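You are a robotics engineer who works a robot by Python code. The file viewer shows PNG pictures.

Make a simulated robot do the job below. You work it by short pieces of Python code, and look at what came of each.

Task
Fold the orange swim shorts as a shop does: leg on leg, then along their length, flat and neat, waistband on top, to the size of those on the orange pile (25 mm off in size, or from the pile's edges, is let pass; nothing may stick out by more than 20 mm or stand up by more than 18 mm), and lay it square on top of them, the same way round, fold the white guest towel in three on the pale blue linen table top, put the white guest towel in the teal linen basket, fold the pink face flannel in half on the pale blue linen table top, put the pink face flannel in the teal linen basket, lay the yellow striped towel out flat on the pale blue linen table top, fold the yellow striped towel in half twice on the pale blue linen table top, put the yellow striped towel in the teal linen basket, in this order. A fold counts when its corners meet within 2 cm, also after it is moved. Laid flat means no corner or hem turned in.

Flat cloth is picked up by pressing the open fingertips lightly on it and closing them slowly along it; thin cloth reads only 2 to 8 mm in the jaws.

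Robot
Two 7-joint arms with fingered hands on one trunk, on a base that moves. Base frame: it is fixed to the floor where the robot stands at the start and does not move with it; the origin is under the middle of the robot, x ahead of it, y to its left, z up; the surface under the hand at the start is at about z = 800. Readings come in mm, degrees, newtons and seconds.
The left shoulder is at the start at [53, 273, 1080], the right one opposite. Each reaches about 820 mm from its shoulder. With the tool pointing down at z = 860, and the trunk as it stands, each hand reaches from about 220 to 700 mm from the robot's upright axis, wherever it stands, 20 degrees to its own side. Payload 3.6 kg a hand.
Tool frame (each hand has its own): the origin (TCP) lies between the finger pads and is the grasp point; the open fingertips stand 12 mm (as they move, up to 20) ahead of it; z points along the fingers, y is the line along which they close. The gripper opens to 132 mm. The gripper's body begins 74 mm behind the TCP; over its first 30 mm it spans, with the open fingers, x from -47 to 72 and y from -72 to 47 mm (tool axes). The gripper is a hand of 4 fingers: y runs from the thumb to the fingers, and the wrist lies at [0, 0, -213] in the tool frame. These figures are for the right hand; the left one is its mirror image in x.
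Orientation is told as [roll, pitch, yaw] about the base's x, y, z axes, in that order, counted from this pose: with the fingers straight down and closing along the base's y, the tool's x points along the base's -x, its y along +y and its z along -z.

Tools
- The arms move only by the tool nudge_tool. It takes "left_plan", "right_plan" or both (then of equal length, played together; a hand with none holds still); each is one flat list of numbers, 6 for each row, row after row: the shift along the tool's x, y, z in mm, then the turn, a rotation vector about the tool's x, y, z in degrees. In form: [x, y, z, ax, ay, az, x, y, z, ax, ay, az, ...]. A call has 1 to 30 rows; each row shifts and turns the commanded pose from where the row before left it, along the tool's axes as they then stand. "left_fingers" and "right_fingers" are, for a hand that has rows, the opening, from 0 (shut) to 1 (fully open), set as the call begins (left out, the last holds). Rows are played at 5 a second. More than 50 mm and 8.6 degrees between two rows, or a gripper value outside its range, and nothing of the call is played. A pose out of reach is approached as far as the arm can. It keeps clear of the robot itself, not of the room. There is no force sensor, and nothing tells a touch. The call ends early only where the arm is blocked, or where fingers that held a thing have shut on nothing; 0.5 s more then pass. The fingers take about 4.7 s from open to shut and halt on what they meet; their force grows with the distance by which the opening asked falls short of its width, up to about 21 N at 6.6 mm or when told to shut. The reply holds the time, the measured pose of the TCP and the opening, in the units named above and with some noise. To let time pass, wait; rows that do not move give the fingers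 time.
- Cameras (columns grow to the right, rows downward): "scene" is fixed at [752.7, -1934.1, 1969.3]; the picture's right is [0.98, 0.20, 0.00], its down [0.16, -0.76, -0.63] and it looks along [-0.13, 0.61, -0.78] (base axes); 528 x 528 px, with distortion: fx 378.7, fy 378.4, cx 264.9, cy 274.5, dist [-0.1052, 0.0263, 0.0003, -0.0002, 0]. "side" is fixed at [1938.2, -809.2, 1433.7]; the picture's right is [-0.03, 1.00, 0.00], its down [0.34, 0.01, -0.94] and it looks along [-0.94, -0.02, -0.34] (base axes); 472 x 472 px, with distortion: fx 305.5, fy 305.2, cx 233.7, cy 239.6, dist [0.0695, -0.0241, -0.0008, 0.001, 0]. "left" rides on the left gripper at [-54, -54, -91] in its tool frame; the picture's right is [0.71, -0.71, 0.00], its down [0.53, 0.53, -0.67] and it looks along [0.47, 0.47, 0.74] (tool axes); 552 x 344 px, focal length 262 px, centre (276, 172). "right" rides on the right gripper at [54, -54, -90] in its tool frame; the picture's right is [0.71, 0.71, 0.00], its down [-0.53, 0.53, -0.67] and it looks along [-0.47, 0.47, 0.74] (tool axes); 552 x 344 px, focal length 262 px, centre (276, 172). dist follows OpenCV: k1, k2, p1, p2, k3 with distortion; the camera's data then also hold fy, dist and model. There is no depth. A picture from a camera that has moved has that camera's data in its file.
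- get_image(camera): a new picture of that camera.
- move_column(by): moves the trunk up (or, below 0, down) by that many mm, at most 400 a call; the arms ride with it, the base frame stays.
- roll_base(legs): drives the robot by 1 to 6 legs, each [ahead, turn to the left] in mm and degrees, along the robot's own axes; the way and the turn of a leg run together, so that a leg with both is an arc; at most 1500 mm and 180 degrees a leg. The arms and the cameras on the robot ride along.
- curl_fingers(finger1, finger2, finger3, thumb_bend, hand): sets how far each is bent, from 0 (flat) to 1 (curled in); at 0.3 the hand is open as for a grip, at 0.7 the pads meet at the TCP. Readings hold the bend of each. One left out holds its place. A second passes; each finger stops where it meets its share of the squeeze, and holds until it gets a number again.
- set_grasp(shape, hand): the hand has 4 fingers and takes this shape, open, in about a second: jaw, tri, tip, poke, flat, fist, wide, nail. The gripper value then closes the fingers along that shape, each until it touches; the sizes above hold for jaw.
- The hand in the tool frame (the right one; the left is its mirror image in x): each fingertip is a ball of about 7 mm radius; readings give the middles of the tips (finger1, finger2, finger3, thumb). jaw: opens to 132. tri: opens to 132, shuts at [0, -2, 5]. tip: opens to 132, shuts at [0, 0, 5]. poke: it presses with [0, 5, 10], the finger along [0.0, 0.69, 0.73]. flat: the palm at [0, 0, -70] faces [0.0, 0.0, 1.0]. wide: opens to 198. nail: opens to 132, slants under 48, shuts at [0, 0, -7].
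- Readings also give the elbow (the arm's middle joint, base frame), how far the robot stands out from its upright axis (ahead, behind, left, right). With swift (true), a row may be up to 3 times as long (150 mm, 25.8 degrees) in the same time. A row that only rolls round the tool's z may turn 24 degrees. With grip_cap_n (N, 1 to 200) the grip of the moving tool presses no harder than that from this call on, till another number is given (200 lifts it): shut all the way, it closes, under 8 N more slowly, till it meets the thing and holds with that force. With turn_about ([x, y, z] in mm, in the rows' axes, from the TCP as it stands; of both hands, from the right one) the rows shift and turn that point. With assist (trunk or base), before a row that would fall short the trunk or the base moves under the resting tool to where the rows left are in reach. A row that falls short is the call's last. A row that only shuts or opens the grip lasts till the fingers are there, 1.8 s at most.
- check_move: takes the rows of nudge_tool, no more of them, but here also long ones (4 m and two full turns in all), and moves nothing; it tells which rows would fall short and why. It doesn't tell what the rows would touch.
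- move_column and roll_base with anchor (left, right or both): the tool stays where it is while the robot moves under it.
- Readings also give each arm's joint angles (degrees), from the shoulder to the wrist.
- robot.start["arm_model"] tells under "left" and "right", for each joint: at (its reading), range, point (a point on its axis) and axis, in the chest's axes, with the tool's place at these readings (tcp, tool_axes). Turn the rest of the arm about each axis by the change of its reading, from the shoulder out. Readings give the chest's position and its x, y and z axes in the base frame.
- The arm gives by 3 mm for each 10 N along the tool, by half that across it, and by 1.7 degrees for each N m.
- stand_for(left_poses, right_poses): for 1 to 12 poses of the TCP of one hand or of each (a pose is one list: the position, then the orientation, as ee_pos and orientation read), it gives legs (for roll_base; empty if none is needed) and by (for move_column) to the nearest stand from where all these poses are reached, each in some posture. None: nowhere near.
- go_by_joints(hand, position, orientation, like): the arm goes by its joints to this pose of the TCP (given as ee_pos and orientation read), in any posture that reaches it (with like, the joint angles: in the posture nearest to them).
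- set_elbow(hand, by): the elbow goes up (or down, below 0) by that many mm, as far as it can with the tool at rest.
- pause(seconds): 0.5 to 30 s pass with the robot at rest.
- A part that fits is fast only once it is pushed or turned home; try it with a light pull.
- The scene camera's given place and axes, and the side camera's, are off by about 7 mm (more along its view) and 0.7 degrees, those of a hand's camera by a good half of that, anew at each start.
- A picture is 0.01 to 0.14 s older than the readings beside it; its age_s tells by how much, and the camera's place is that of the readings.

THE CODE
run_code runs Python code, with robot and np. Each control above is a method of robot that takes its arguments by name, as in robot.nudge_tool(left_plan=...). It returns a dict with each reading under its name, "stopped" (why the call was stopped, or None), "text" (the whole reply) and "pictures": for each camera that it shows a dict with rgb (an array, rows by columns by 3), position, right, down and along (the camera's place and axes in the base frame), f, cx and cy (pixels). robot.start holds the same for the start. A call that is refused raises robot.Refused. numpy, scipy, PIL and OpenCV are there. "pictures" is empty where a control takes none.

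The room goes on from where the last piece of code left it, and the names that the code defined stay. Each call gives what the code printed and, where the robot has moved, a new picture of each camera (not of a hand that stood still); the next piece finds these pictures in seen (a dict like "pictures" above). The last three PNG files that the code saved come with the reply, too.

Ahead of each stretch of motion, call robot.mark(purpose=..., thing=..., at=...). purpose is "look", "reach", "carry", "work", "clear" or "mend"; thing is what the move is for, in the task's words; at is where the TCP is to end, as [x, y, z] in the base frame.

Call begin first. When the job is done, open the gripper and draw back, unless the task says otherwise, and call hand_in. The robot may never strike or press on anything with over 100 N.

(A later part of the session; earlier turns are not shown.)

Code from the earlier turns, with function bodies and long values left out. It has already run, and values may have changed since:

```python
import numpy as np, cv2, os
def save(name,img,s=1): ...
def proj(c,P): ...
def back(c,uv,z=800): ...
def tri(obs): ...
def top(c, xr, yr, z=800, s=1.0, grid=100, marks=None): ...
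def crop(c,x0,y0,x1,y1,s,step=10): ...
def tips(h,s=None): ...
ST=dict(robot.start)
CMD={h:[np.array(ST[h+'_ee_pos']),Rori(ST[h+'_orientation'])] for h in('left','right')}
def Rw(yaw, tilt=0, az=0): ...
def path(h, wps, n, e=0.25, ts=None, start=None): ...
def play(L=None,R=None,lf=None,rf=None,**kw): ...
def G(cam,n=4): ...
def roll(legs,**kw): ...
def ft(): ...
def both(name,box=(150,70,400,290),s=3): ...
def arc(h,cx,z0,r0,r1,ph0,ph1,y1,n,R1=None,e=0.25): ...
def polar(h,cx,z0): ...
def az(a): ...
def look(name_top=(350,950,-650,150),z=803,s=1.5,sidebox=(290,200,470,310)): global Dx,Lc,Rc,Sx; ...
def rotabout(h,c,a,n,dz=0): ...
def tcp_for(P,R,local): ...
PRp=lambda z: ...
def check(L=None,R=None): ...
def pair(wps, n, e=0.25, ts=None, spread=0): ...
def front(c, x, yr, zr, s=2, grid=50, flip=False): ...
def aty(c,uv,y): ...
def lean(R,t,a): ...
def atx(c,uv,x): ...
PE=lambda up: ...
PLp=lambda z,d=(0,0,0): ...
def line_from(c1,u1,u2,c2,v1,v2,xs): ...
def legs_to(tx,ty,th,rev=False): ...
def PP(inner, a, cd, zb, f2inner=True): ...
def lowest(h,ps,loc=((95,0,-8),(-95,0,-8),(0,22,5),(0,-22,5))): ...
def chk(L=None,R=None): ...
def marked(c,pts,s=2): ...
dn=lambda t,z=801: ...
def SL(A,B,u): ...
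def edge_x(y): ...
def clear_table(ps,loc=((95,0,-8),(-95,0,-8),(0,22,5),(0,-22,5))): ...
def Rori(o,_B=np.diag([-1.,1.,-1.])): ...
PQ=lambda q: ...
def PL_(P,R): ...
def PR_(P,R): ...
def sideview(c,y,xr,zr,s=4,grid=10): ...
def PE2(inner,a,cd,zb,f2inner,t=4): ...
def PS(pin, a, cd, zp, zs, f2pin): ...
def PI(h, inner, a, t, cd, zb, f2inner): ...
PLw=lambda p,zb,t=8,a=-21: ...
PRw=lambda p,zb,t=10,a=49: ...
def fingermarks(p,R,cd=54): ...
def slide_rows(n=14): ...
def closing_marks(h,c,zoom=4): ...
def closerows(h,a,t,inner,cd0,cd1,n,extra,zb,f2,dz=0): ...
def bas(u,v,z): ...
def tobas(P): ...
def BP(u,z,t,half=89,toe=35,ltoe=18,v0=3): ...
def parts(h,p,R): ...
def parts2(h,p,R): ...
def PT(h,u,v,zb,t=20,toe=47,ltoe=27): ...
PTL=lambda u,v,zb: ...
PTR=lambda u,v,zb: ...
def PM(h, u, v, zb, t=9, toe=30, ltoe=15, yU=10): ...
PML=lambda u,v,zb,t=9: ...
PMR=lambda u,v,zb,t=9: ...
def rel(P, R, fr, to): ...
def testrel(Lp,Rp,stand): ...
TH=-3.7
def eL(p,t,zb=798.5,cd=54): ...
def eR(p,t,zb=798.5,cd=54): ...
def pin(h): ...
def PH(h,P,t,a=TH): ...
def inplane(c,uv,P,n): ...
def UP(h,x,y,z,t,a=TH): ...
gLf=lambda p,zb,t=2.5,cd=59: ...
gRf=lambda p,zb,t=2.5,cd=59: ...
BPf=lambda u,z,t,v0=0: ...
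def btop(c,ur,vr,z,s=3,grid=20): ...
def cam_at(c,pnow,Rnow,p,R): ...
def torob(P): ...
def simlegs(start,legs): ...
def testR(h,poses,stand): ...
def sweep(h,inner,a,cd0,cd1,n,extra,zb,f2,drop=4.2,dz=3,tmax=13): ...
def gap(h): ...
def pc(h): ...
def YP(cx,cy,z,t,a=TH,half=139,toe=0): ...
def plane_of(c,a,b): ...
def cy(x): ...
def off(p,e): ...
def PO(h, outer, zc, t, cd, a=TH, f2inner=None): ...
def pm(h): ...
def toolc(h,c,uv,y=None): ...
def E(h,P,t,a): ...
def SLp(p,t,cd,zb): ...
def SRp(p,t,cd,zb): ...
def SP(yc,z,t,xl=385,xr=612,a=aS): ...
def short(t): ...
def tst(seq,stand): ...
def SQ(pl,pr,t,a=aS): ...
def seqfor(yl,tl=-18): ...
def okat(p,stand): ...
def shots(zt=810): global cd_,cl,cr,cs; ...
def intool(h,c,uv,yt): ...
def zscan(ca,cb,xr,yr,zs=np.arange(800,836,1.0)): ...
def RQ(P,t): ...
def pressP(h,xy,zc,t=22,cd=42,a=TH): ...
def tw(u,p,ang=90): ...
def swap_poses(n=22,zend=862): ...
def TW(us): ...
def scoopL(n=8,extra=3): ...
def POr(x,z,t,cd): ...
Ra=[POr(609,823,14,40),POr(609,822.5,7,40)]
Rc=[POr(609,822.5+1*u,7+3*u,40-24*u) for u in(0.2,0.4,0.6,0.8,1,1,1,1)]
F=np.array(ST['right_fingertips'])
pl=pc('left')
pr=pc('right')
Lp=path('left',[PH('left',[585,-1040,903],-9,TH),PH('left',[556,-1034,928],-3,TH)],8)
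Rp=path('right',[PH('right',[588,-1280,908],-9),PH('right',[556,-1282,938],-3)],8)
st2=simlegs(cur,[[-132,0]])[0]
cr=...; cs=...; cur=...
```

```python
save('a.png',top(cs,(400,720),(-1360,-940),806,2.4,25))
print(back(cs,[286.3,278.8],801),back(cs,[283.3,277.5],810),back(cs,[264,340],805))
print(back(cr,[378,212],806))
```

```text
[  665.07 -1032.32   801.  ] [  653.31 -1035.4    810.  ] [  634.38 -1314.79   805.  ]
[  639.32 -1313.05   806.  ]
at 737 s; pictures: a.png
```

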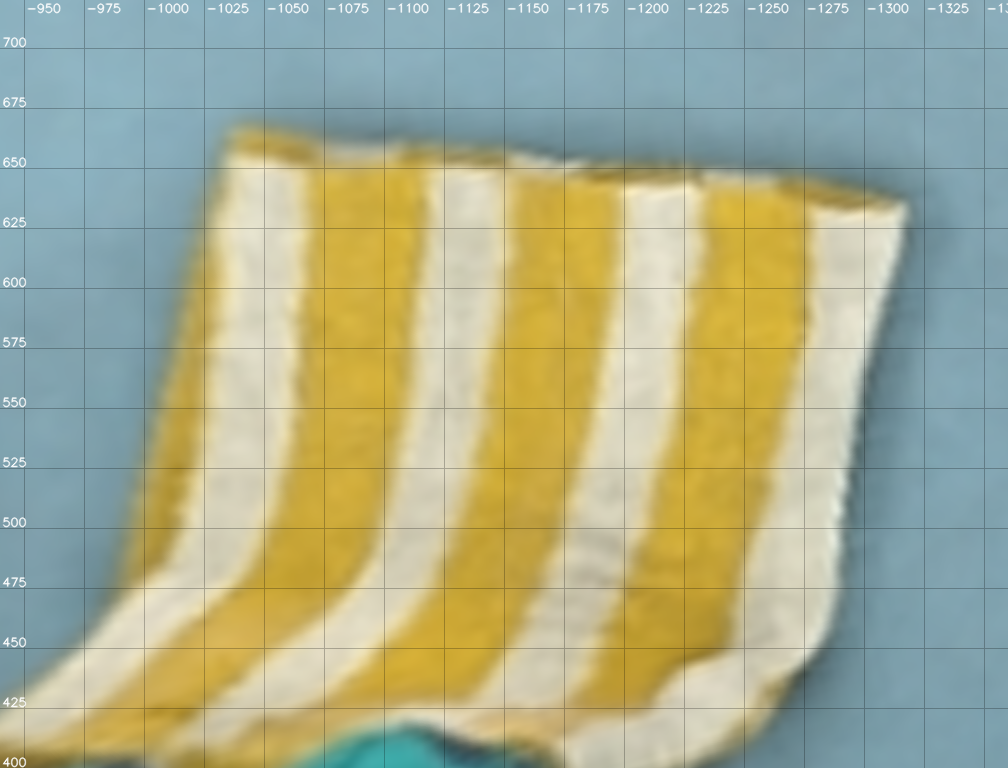

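```python
robot.mark(purpose='mend',thing='yellow striped towel',at=[318,-1122,814])
aF=-7
Lp=path('left',[PH('left',[392,-1001,893],3,aF),PH('left',[360,-998,850],9,aF),PH('left',[343,-997,817],15,aF)],12)
Rp=path('right',[PH('right',[365,-1250,900],3,aF),PH('right',[315,-1244,850],9,aF),PH('right',[296,-1242,816],15,aF)],12)
if check(Lp,Rp):
    play(Lp,Rp);print(pm('left'),pm('right'),gap('left'),gap('right'))
    cl=G('left',6);cr=G('right',6);cd_=G('side',12);cs=G('scene',8)
    save('a.png',np.hstack([crop(cl,110,0,440,300,2.6),crop(cr,130,0,460,300,2.6)]))
    save('b.png',top(cs,(250,720),(-1360,-900),806,2,25))
    save('c.png',crop(cd_,128,225,225,276,13,5))
```

```text
left n 12 max step 13.8 2.2
right n 12 max step 18.2 2.7
every row is in reach
[ 343.5  -996.49  819.34] [  296.03 -1242.95   816.09] 17.6 8.3
at 740 s; pictures: scene, right, left, side, a.png, b.png, c.png
```

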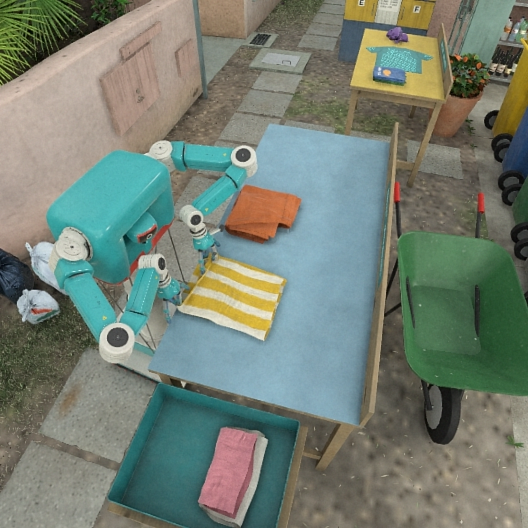

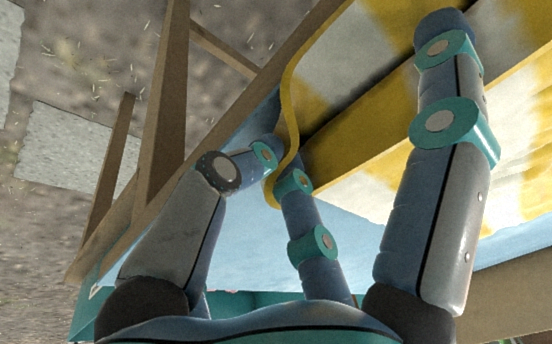

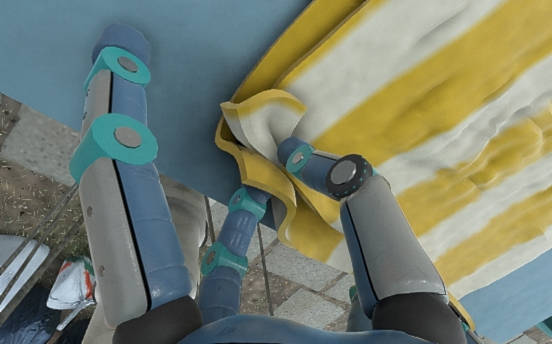

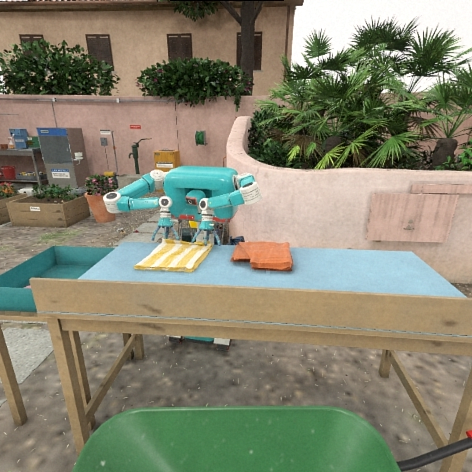

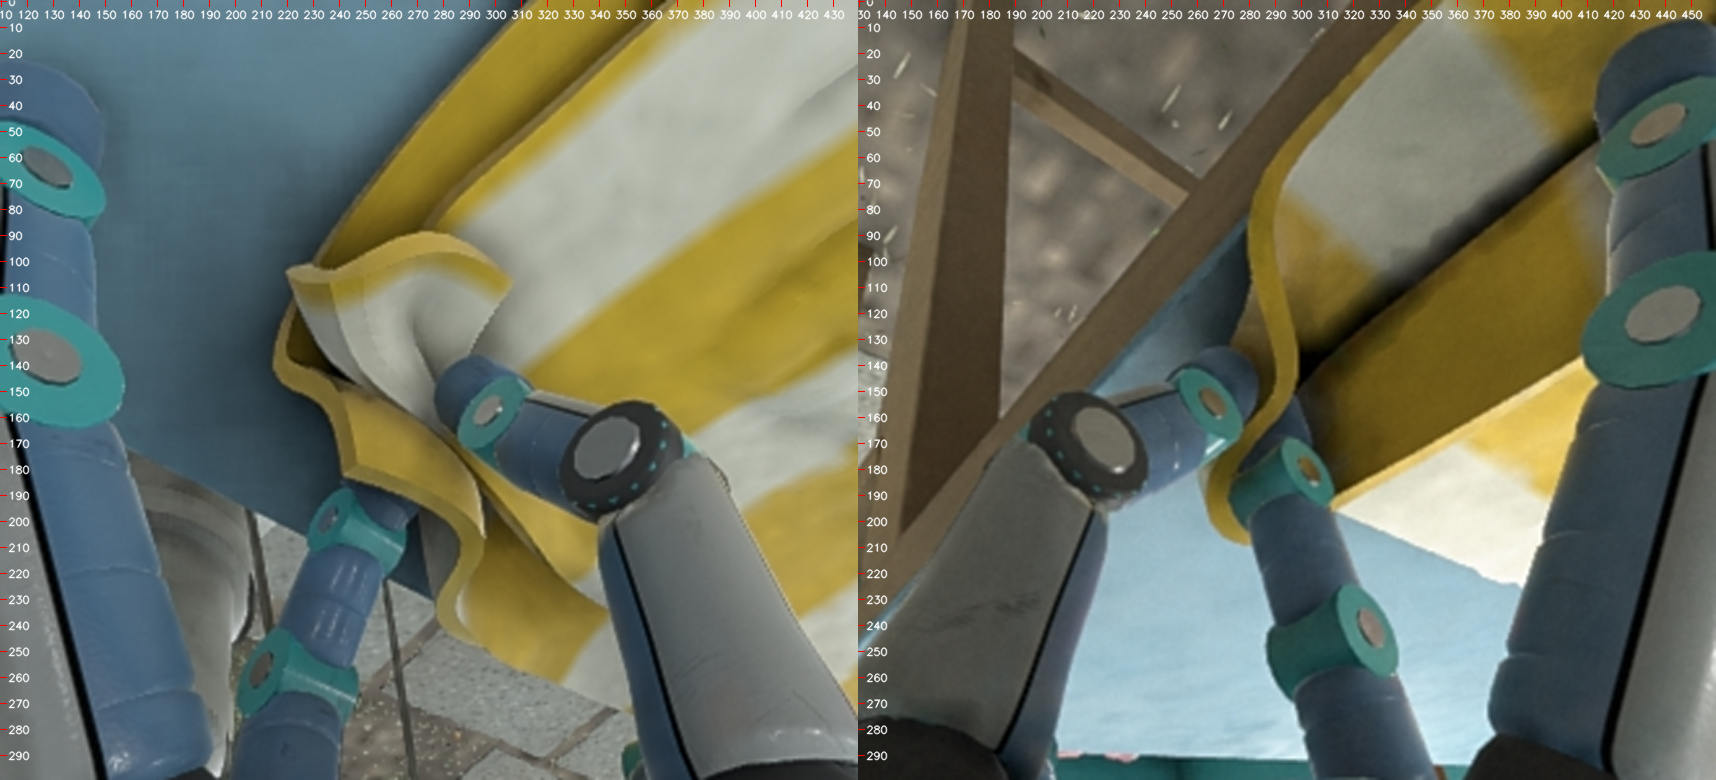

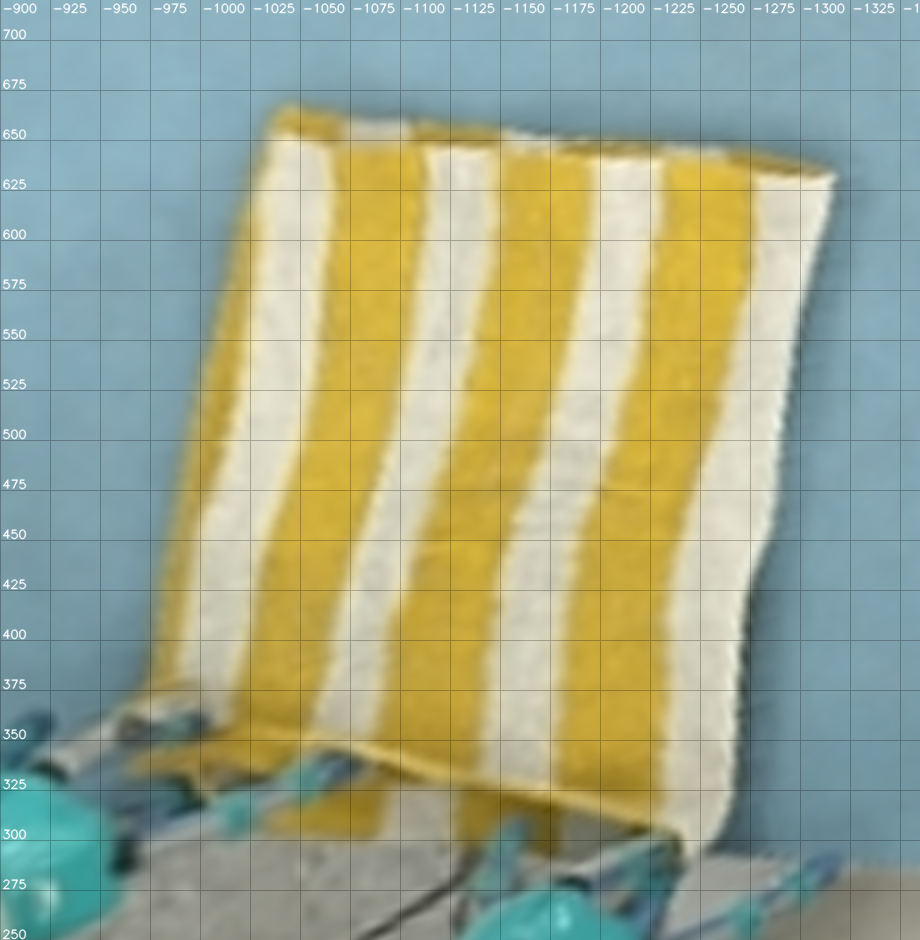

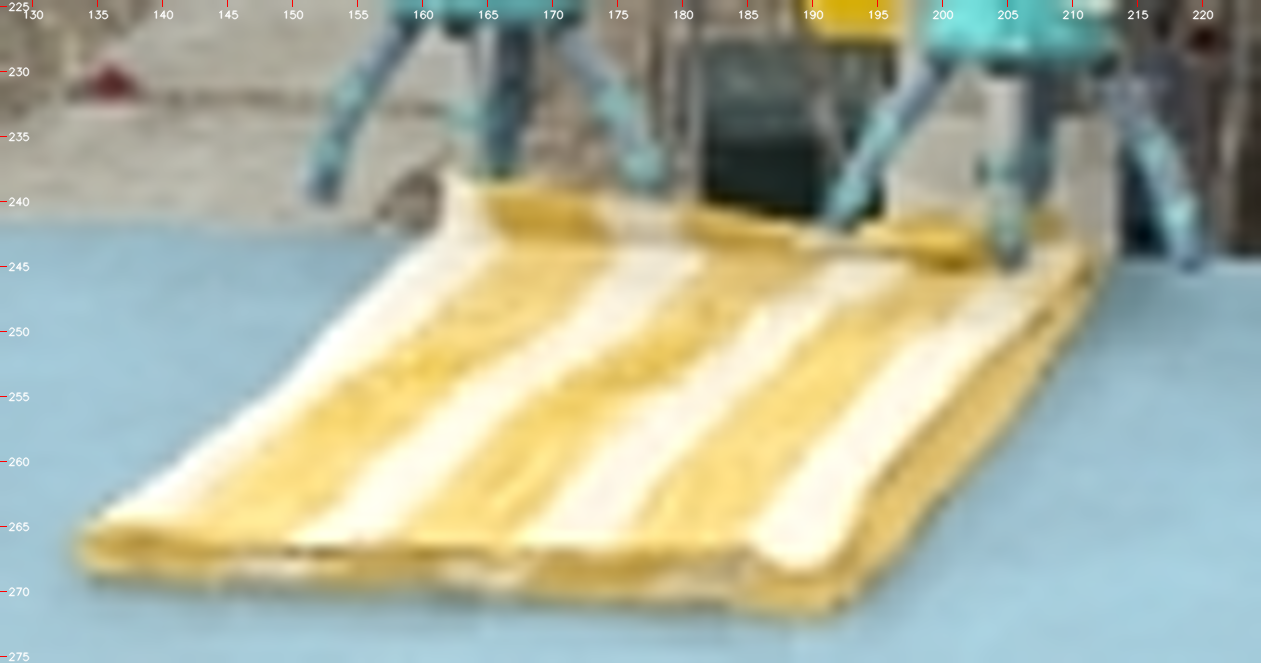

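```python
robot.mark(purpose='clear',thing='yellow striped towel',at=[275,-1118,880])
L0_=tuple(CMD['left']);R0_=tuple(CMD['right'])
Lp=[L0_]*2+path('left',[PH('left',[318,-994,821],9,aF),PH('left',[288,-990,828],3,aF),PH('left',[285,-990,880],3,aF)],12)
Rp=[R0_]*2+path('right',[PH('right',[276,-1240,819],9,aF),PH('right',[256,-1237,826],3,aF),PH('right',[262,-1237,880],3,aF)],12)
if check(Lp,Rp):
    play(Lp,Rp,0.2,0.2);print(pm('left'),pm('right'),gap('left'),gap('right'))
    cl=G('left',6);cr=G('right',6);cd_=G('side',12);cs=G('scene',8)
    save('a.png',np.vstack([cv2.resize(cl['rgb'],None,fx=1.8,fy=1.8),cv2.resize(cr['rgb'],None,fx=1.8,fy=1.8)]))
    save('b.png',top(cs,(250,720),(-1360,-900),806,2,25))
    save('c.png',np.hstack([top(cl,(250,420),(-1120,-930),806,4,10),top(cr,(250,420),(-1300,-1110),806,4,10)]))
```

```text
left n 14 max step 13.5 2.2
right n 14 max step 13.4 2.2
every row is in reach
[ 283.92 -989.16  878.54] [  261.46 -1237.27   878.36] 39.3 38.6
at 744 s; pictures: scene, right, left, side, a.png, b.png, c.png
```

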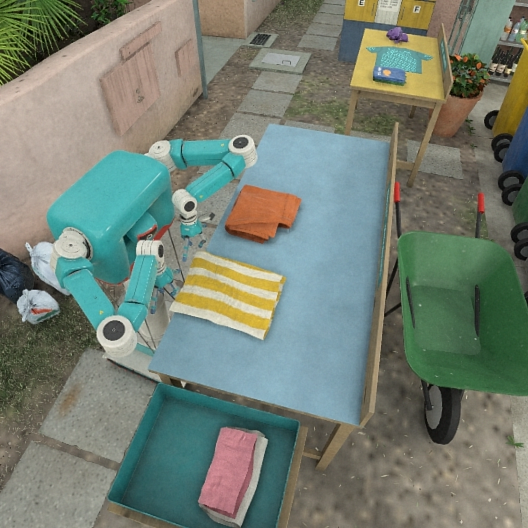

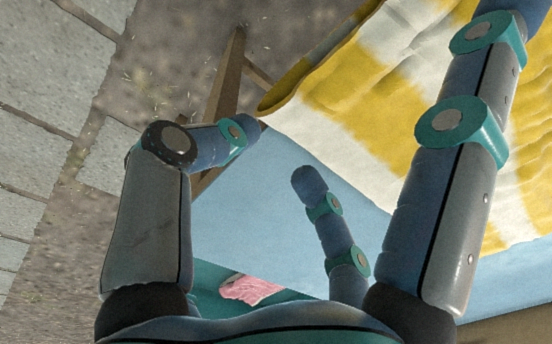

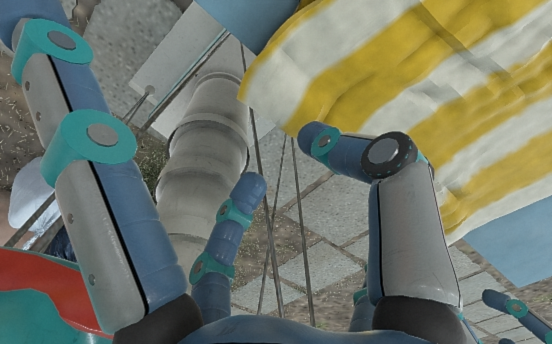

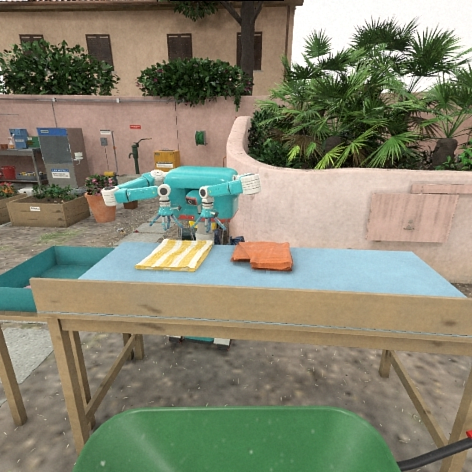

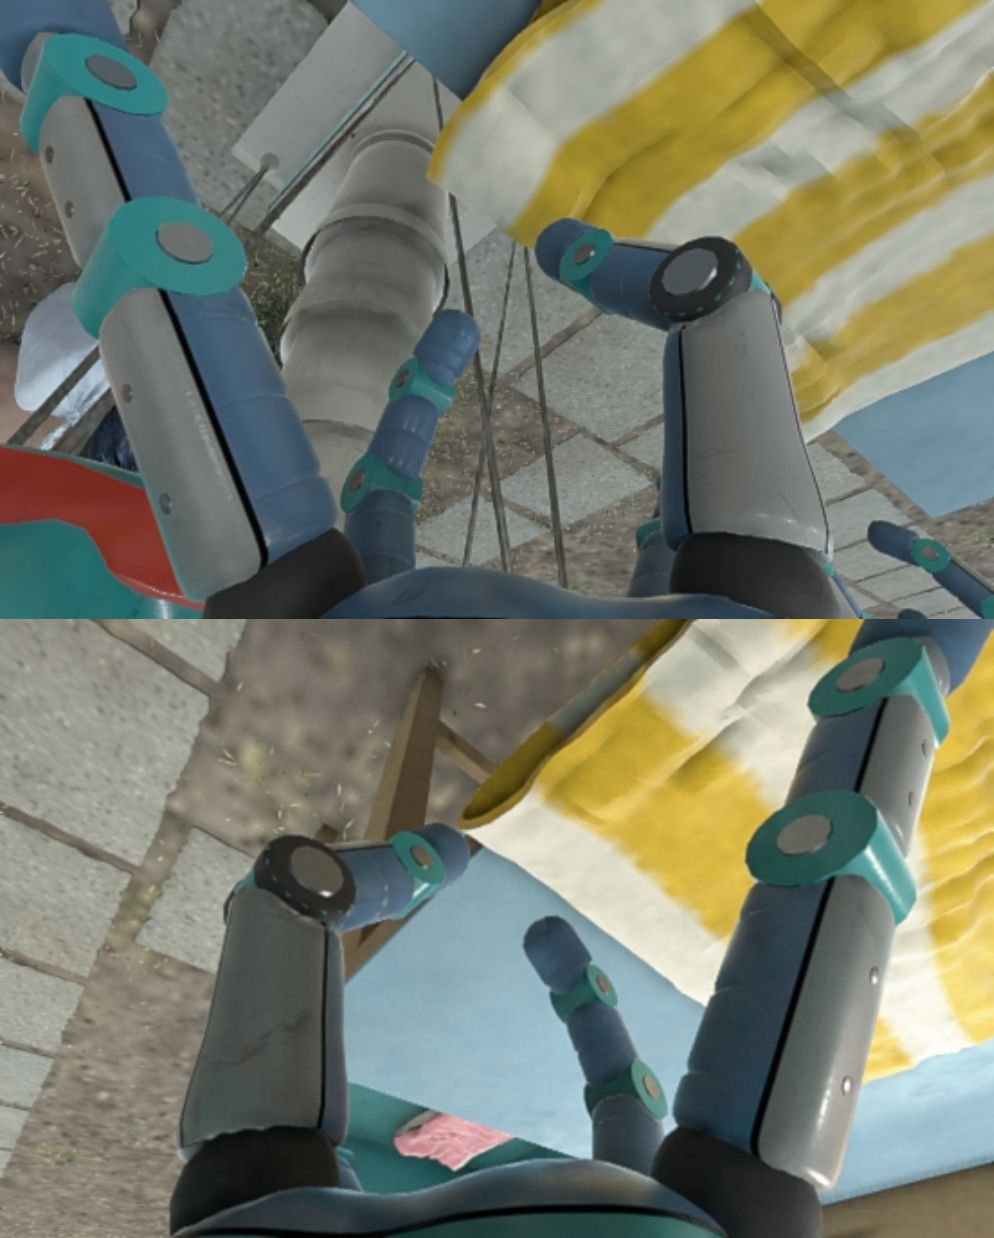

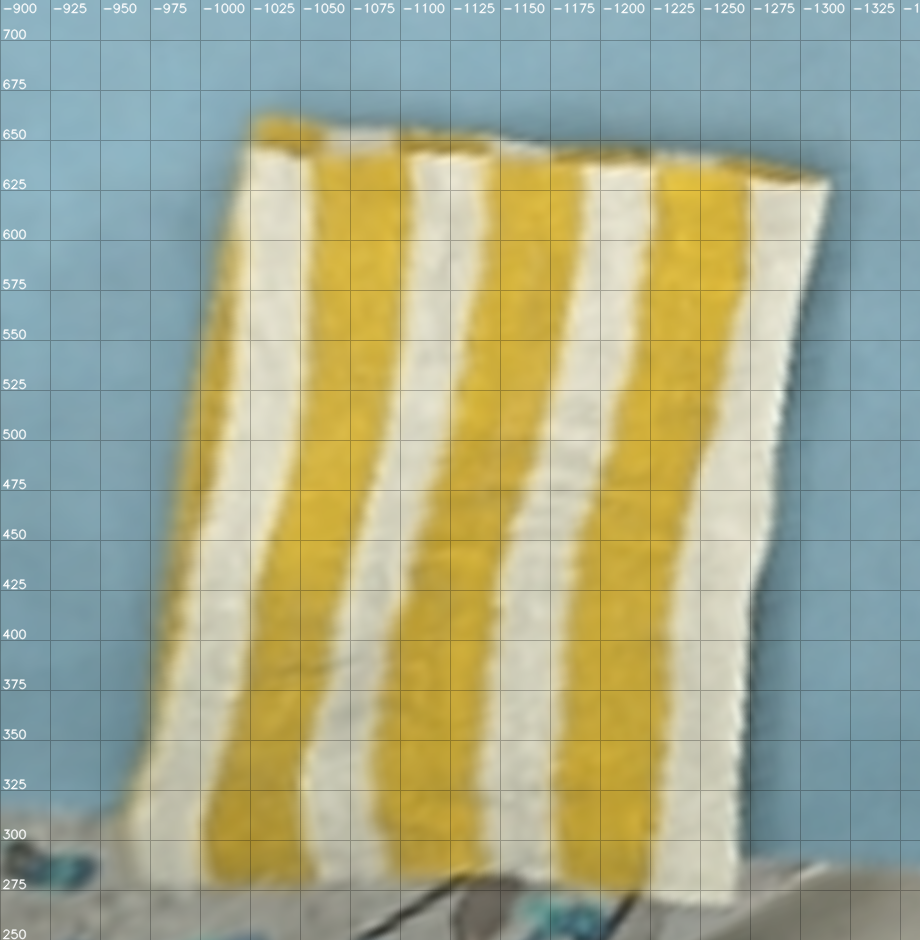

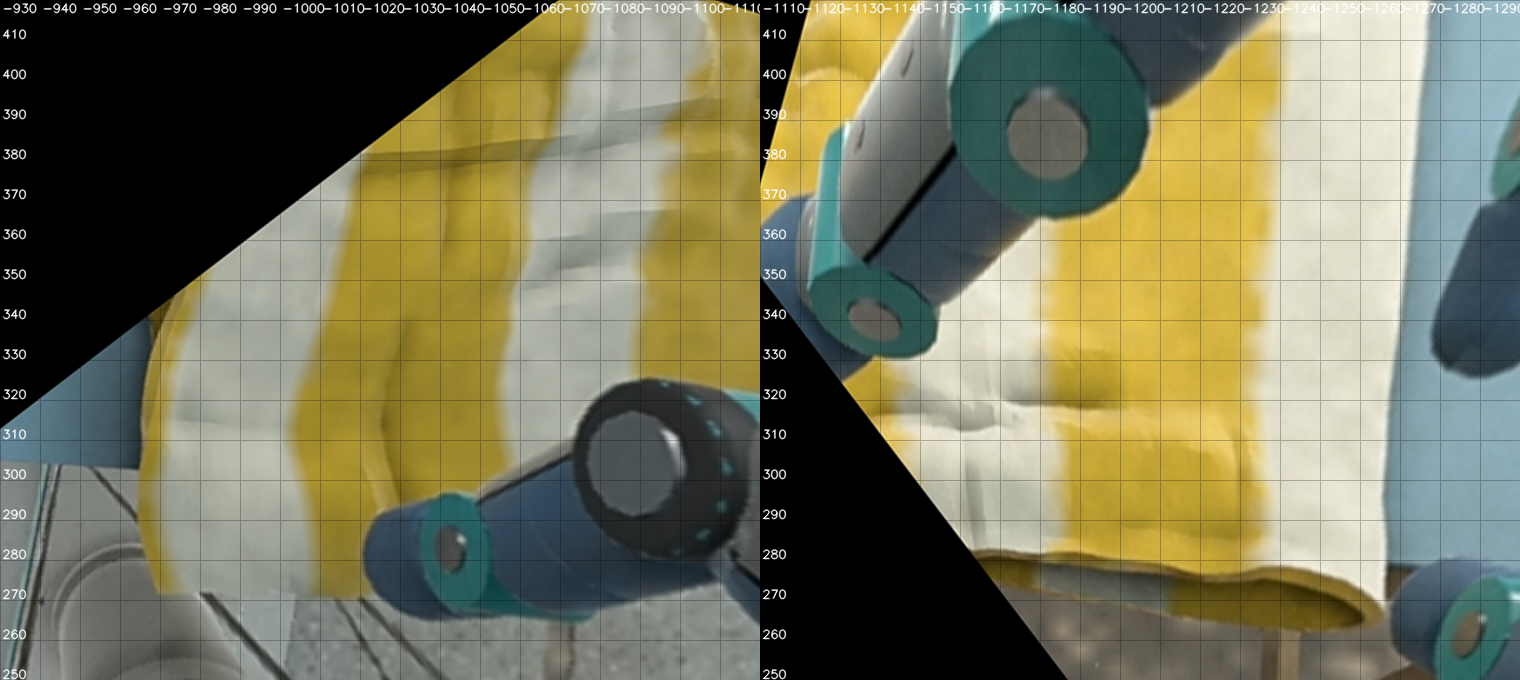

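```python
cs=G('scene',16);cd_=G('side',16);cl=G('left',8)
save('a.png',np.hstack([crop(cs,182,242,222,282,18,5),crop(cd_,185,230,225,270,18,5)]))
save('b.png',crop(cl,200,0,360,150,6))
print(cl['position'],cr['position'])
for z in(790,800,810,820):print(z,back(cl,[238,99],z).round(1),proj(cs,back(cl,[238,99],z)).round(1))
```

```text
[ 343.75 -938.93  977.09] [  210.22 -1177.3    973.14]
790 [ 265.3 -973.7  790. ] [193.4 253.7]
800 [ 269.5 -971.8  800. ] [194.2 251.9]
810 [ 273.7 -970.   810. ] [194.9 250.1]
820 [ 277.9 -968.1  820. ] [195.7 248.3]
at 744 s; pictures: a.png, b.png
```

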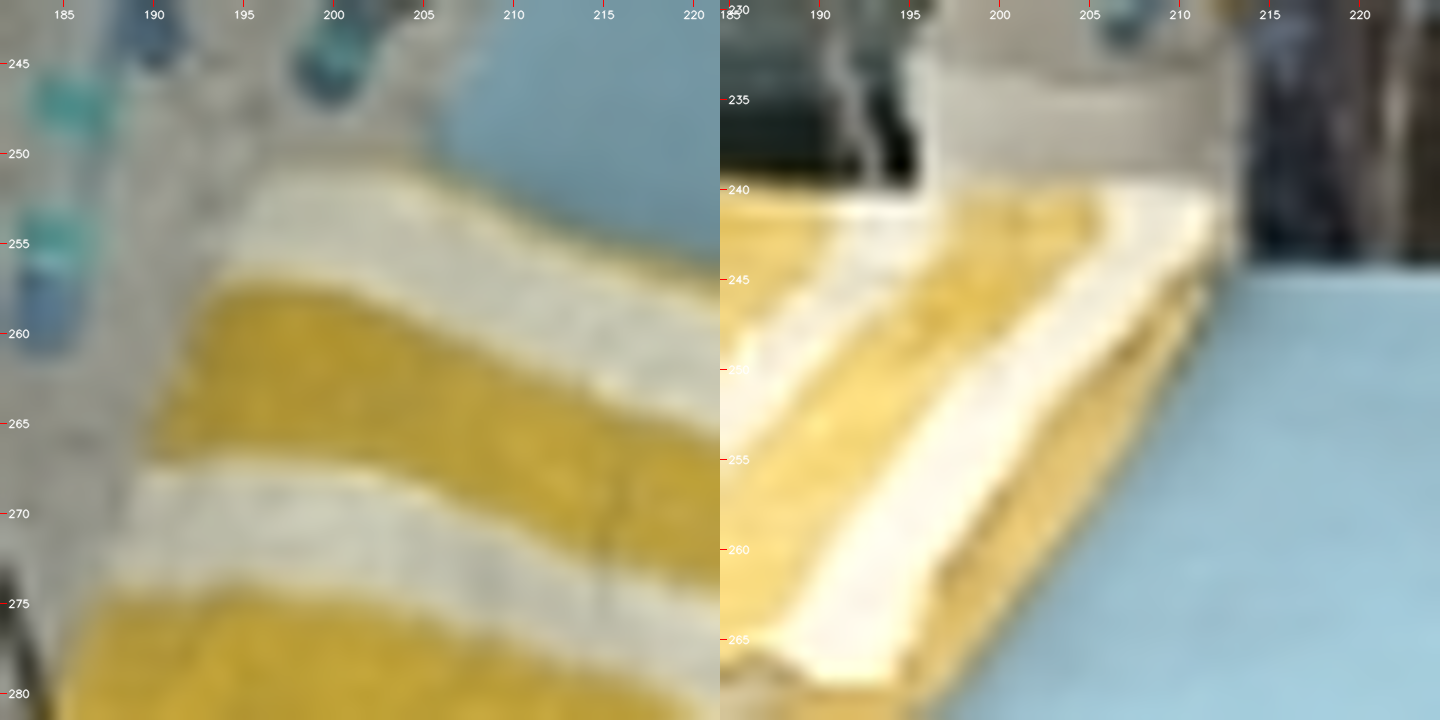

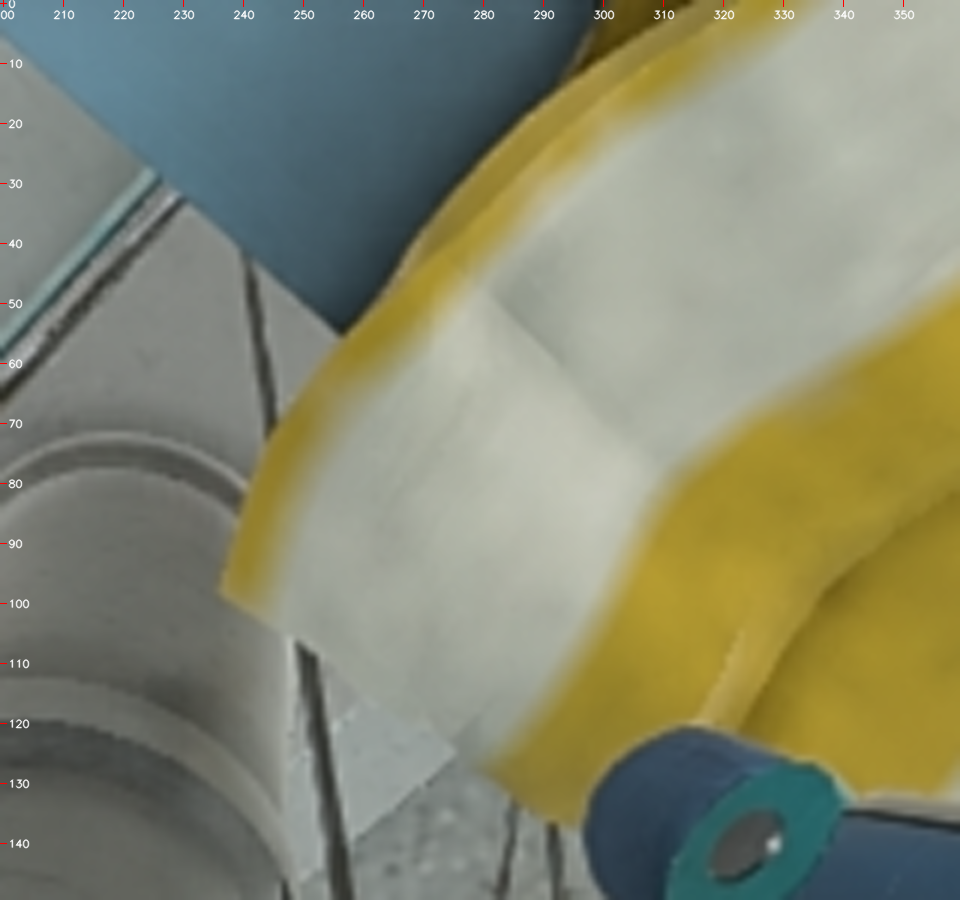

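```python
robot.mark(purpose='look',thing='yellow striped towel',at=[245,-935,845])
Rl=lean(Rw(83),38,-97)
Pl=(np.array([245,-933,843.]),Rl)
print(Pl[0]+Rl@np.array([-54,-54,-91]),[ (Pl[0]+Rl@np.array(v)).round(0) for v in([-96,0,-9],[96,0,-9],[0,-20,5],[0,20,5],[0,0,-213])],edge_x(-860))
Lp=path('left',[(np.array([258,-965,868.]),lean(Rw(83),15,-97)),Pl],8)
if check(Lp,None):
    play(Lp,None)
    cl0=cl;cl=G('left',10)
    save('a.png',cv2.resize(cl['rgb'],None,fx=2.4,fy=2.4,interpolation=cv2.INTER_CUBIC))
```

```text
[ 310.61 -841.74  881.46] [array([ 255., -852.,  791.]), array([  236., -1003.,   909.]), array([ 264., -938.,  839.]), array([ 225., -934.,  839.]), array([ 261., -803., 1011.])] 313.62116468378207
left n 8 max step 16.8 5.5
left hand would fall short: row 3, 4, 5, 6, 7, 8 (row 3: joint 4 at its end (1 is at the shoulder); short by 13.0 mm and 5.0 degrees; the last pose is in reach with the trunk moved by 50.0 mm; with assist the robot looks for a place from which the rows are in reach)
at 744 s; pictures: scene, side
```

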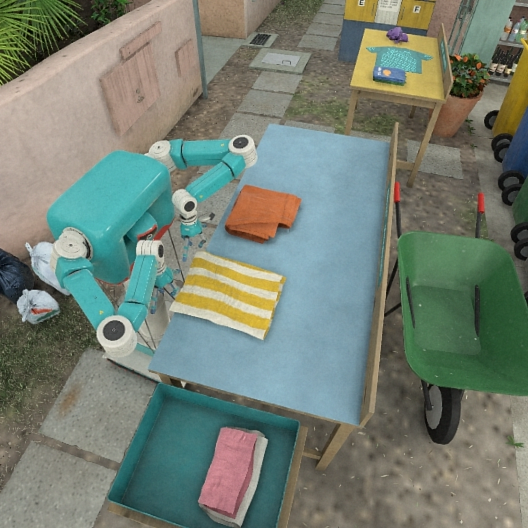

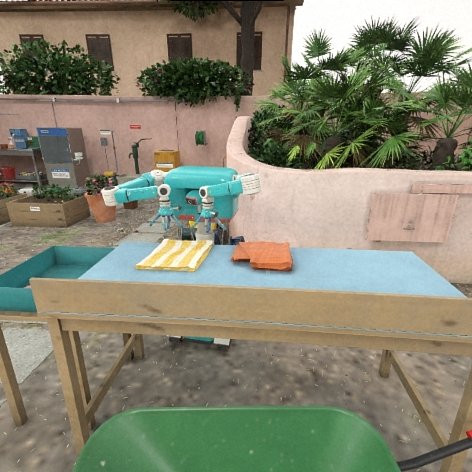

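```python
Rl=lean(lean(Rw(83),35,-97),13,173)
Pl=(np.array([255,-947,846.]),Rl)
print((Pl[0]+Rl@np.array([-54,-54,-91])).round(0),[ (Pl[0]+Rl@np.array(v)).round(0) for v in([-96,0,-9],[96,0,-9],[0,-20,5],[0,20,5],[0,0,-213])])
Lp=path('left',[(np.array([268,-972,870.]),lean(lean(Rw(83),14,-97),6,173)),Pl],8)
if check(Lp,None):
    play(Lp,None)
    cl0=cl;cl=G('left',10)
    save('a.png',cv2.resize(cl['rgb'],None,fx=2.4,fy=2.4,interpolation=cv2.INTER_CUBIC))
```

```text
[ 329. -859.  876.] [array([ 255., -863.,  800.]), array([  260., -1022.,   907.]), array([ 273., -952.,  838.]), array([ 234., -947.,  847.]), array([ 309., -831., 1016.])]
left n 8 max step 10.9 5.5
every row is in reach
at 747 s; pictures: scene, left, side, a.png
```

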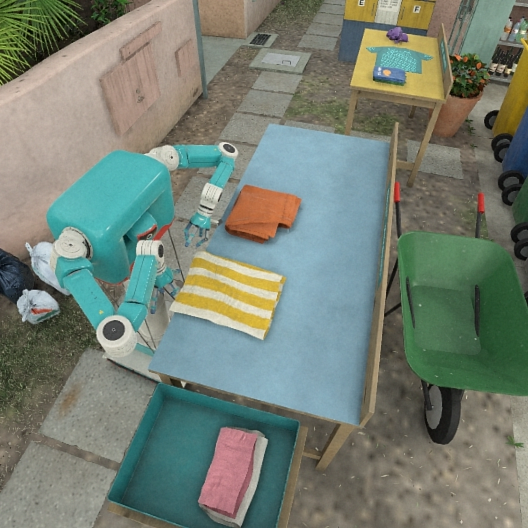

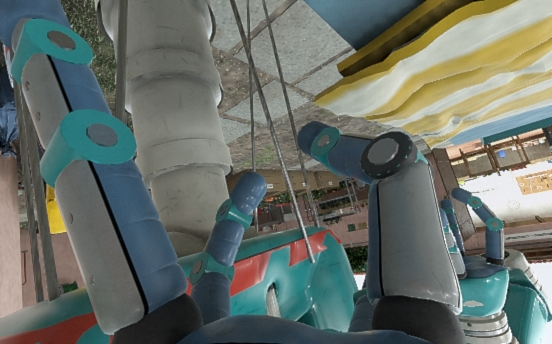

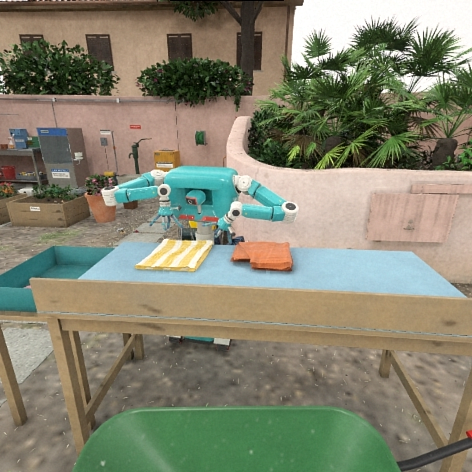

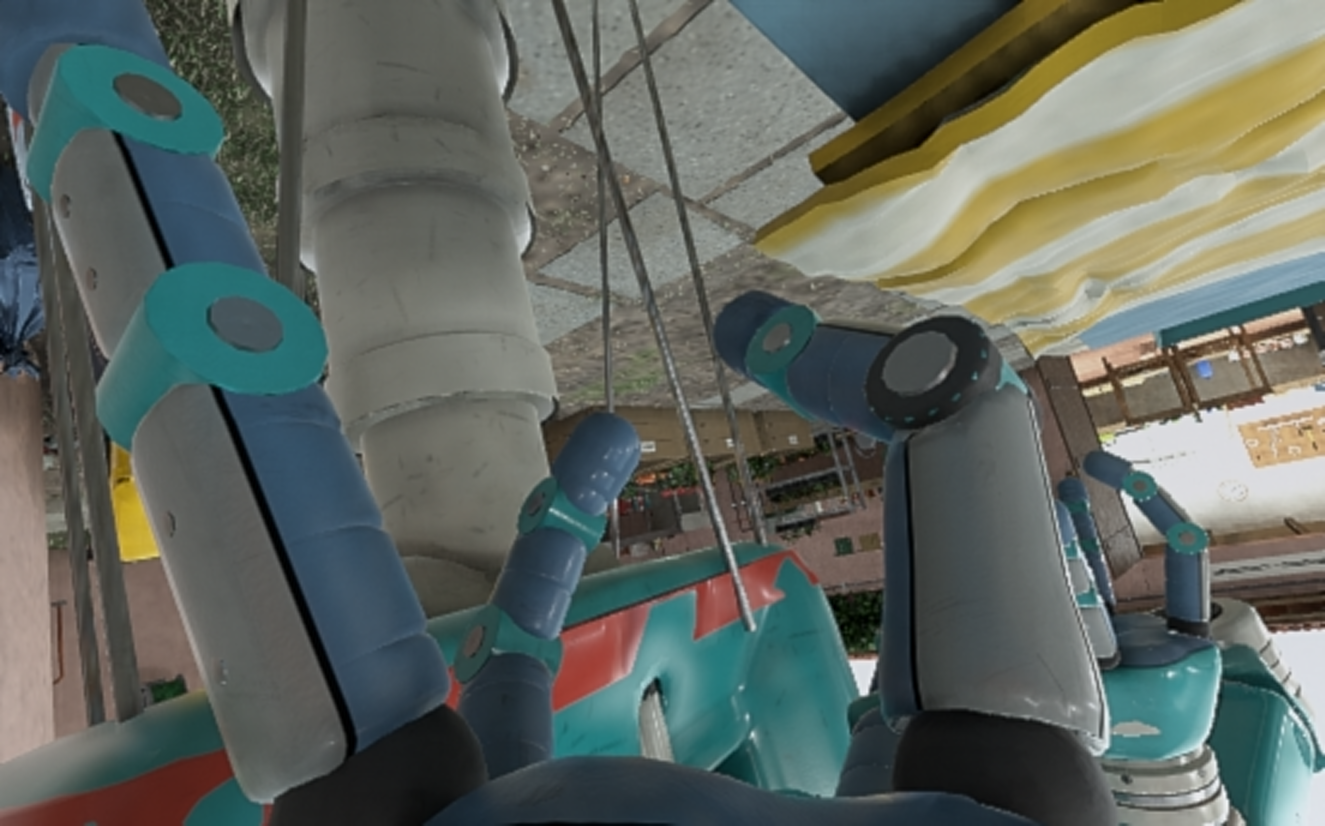

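```python
save('a.png',crop(cl,300,20,420,130,9))
print('C3',tri([(cl0,[237,98]),(cl,[313.5,101])]))
for z in(796,798,800):print('C4',z,back(cl,[337,65],z).round(1))
print('table edge',back(cl,[356,51],798.5),back(cl,[305,2],798.5))
```

```text
C3 (array([ 272.38, -968.12,  811.77]), [2.2, 2.2])
C4 796 [ 282.9 -978.3  796. ]
C4 798 [ 284.2 -975.   798. ]
C4 800 [ 285.5 -971.8  800. ]
table edge [ 295.56 -973.25  798.5 ] [ 298.52 -929.77  798.5 ]
at 747 s; pictures: a.png
```

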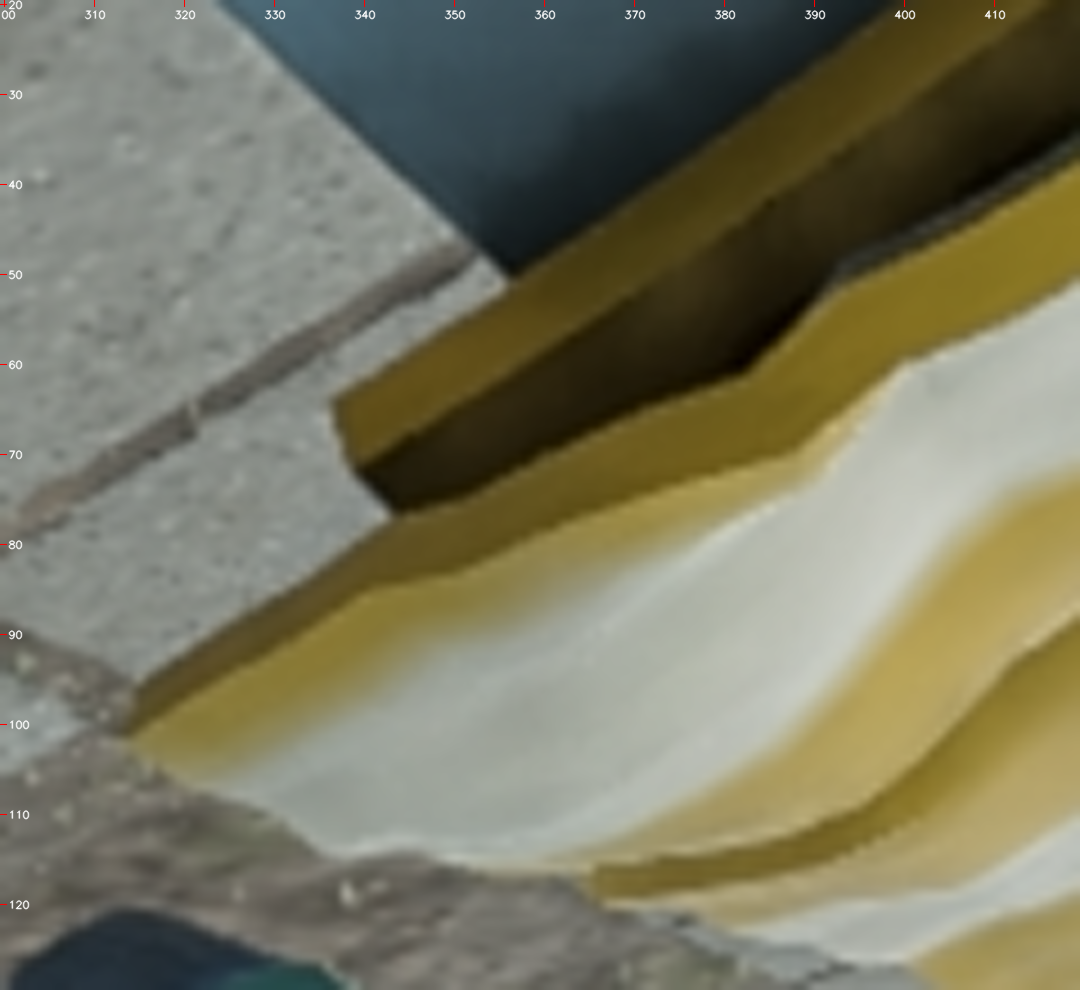

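```python
robot.mark(purpose='reach',thing='yellow striped towel',at=[622,-1165,812])
kL=np.array([0,0,5.5]);kR=np.array([0,0,5.5]);AB=175
dB=np.array([124*np.cos(np.radians(-10.8)),124*np.sin(np.radians(-10.8))])
il=np.array([606,-1053.]);ir=np.array([588,-1274.])
PLh=PI('left',il-dB,AB,5,62,860,True);PRh=PI('right',ir-dB,AB,5,62,860,False)
Lp=path('left',[(np.array([285,-975,890.]),lean(lean(Rw(83),14,-97),6,173)),(np.array([390,-1010,895.]),lean(Rw(84),5,175)),PLh],14)
Rp=path('right',[(np.array([380,-1246,893.]),None),PRh],14)
if check(Lp,Rp):
    play(Lp,Rp,0.365,0.365)
    r=roll([[124,0]]);print(r['stopped'],ST['robot x, y, heading'],tips('left',ST).round(0),tips('right',ST).round(0),gap('left'),gap('right'))
    cur=tuple(ST['robot x, y, heading'])
    cl=G('left',6);cr=G('right',6)
    save('a.png',np.vstack([cv2.resize(cl['rgb'],None,fx=1.6,fy=1.6),cv2.resize(cr['rgb'],None,fx=1.6,fy=1.6)]))
    save('c.png',np.hstack([top(cl,(530,690),(-1150,-980),805,4,10),top(cr,(530,690),(-1340,-1170),806,4,10)]))
```

```text
left n 14 max step 33.6 5.8
right n 14 max step 19.9 1.4
every row is in reach
None [102.2, -1070.4, -10.4] [[  642.  -957.   878.]
 [  603. -1050.   867.]
 [  625. -1147.   878.]
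 [  663. -1055.   862.]] [[  622. -1177.   880.]
 [  645. -1275.   863.]
 [  607. -1368.   880.]
 [  583. -1270.   869.]] 60.9 61.8
at 753 s; pictures: scene, right, left, side, a.png, c.png
```

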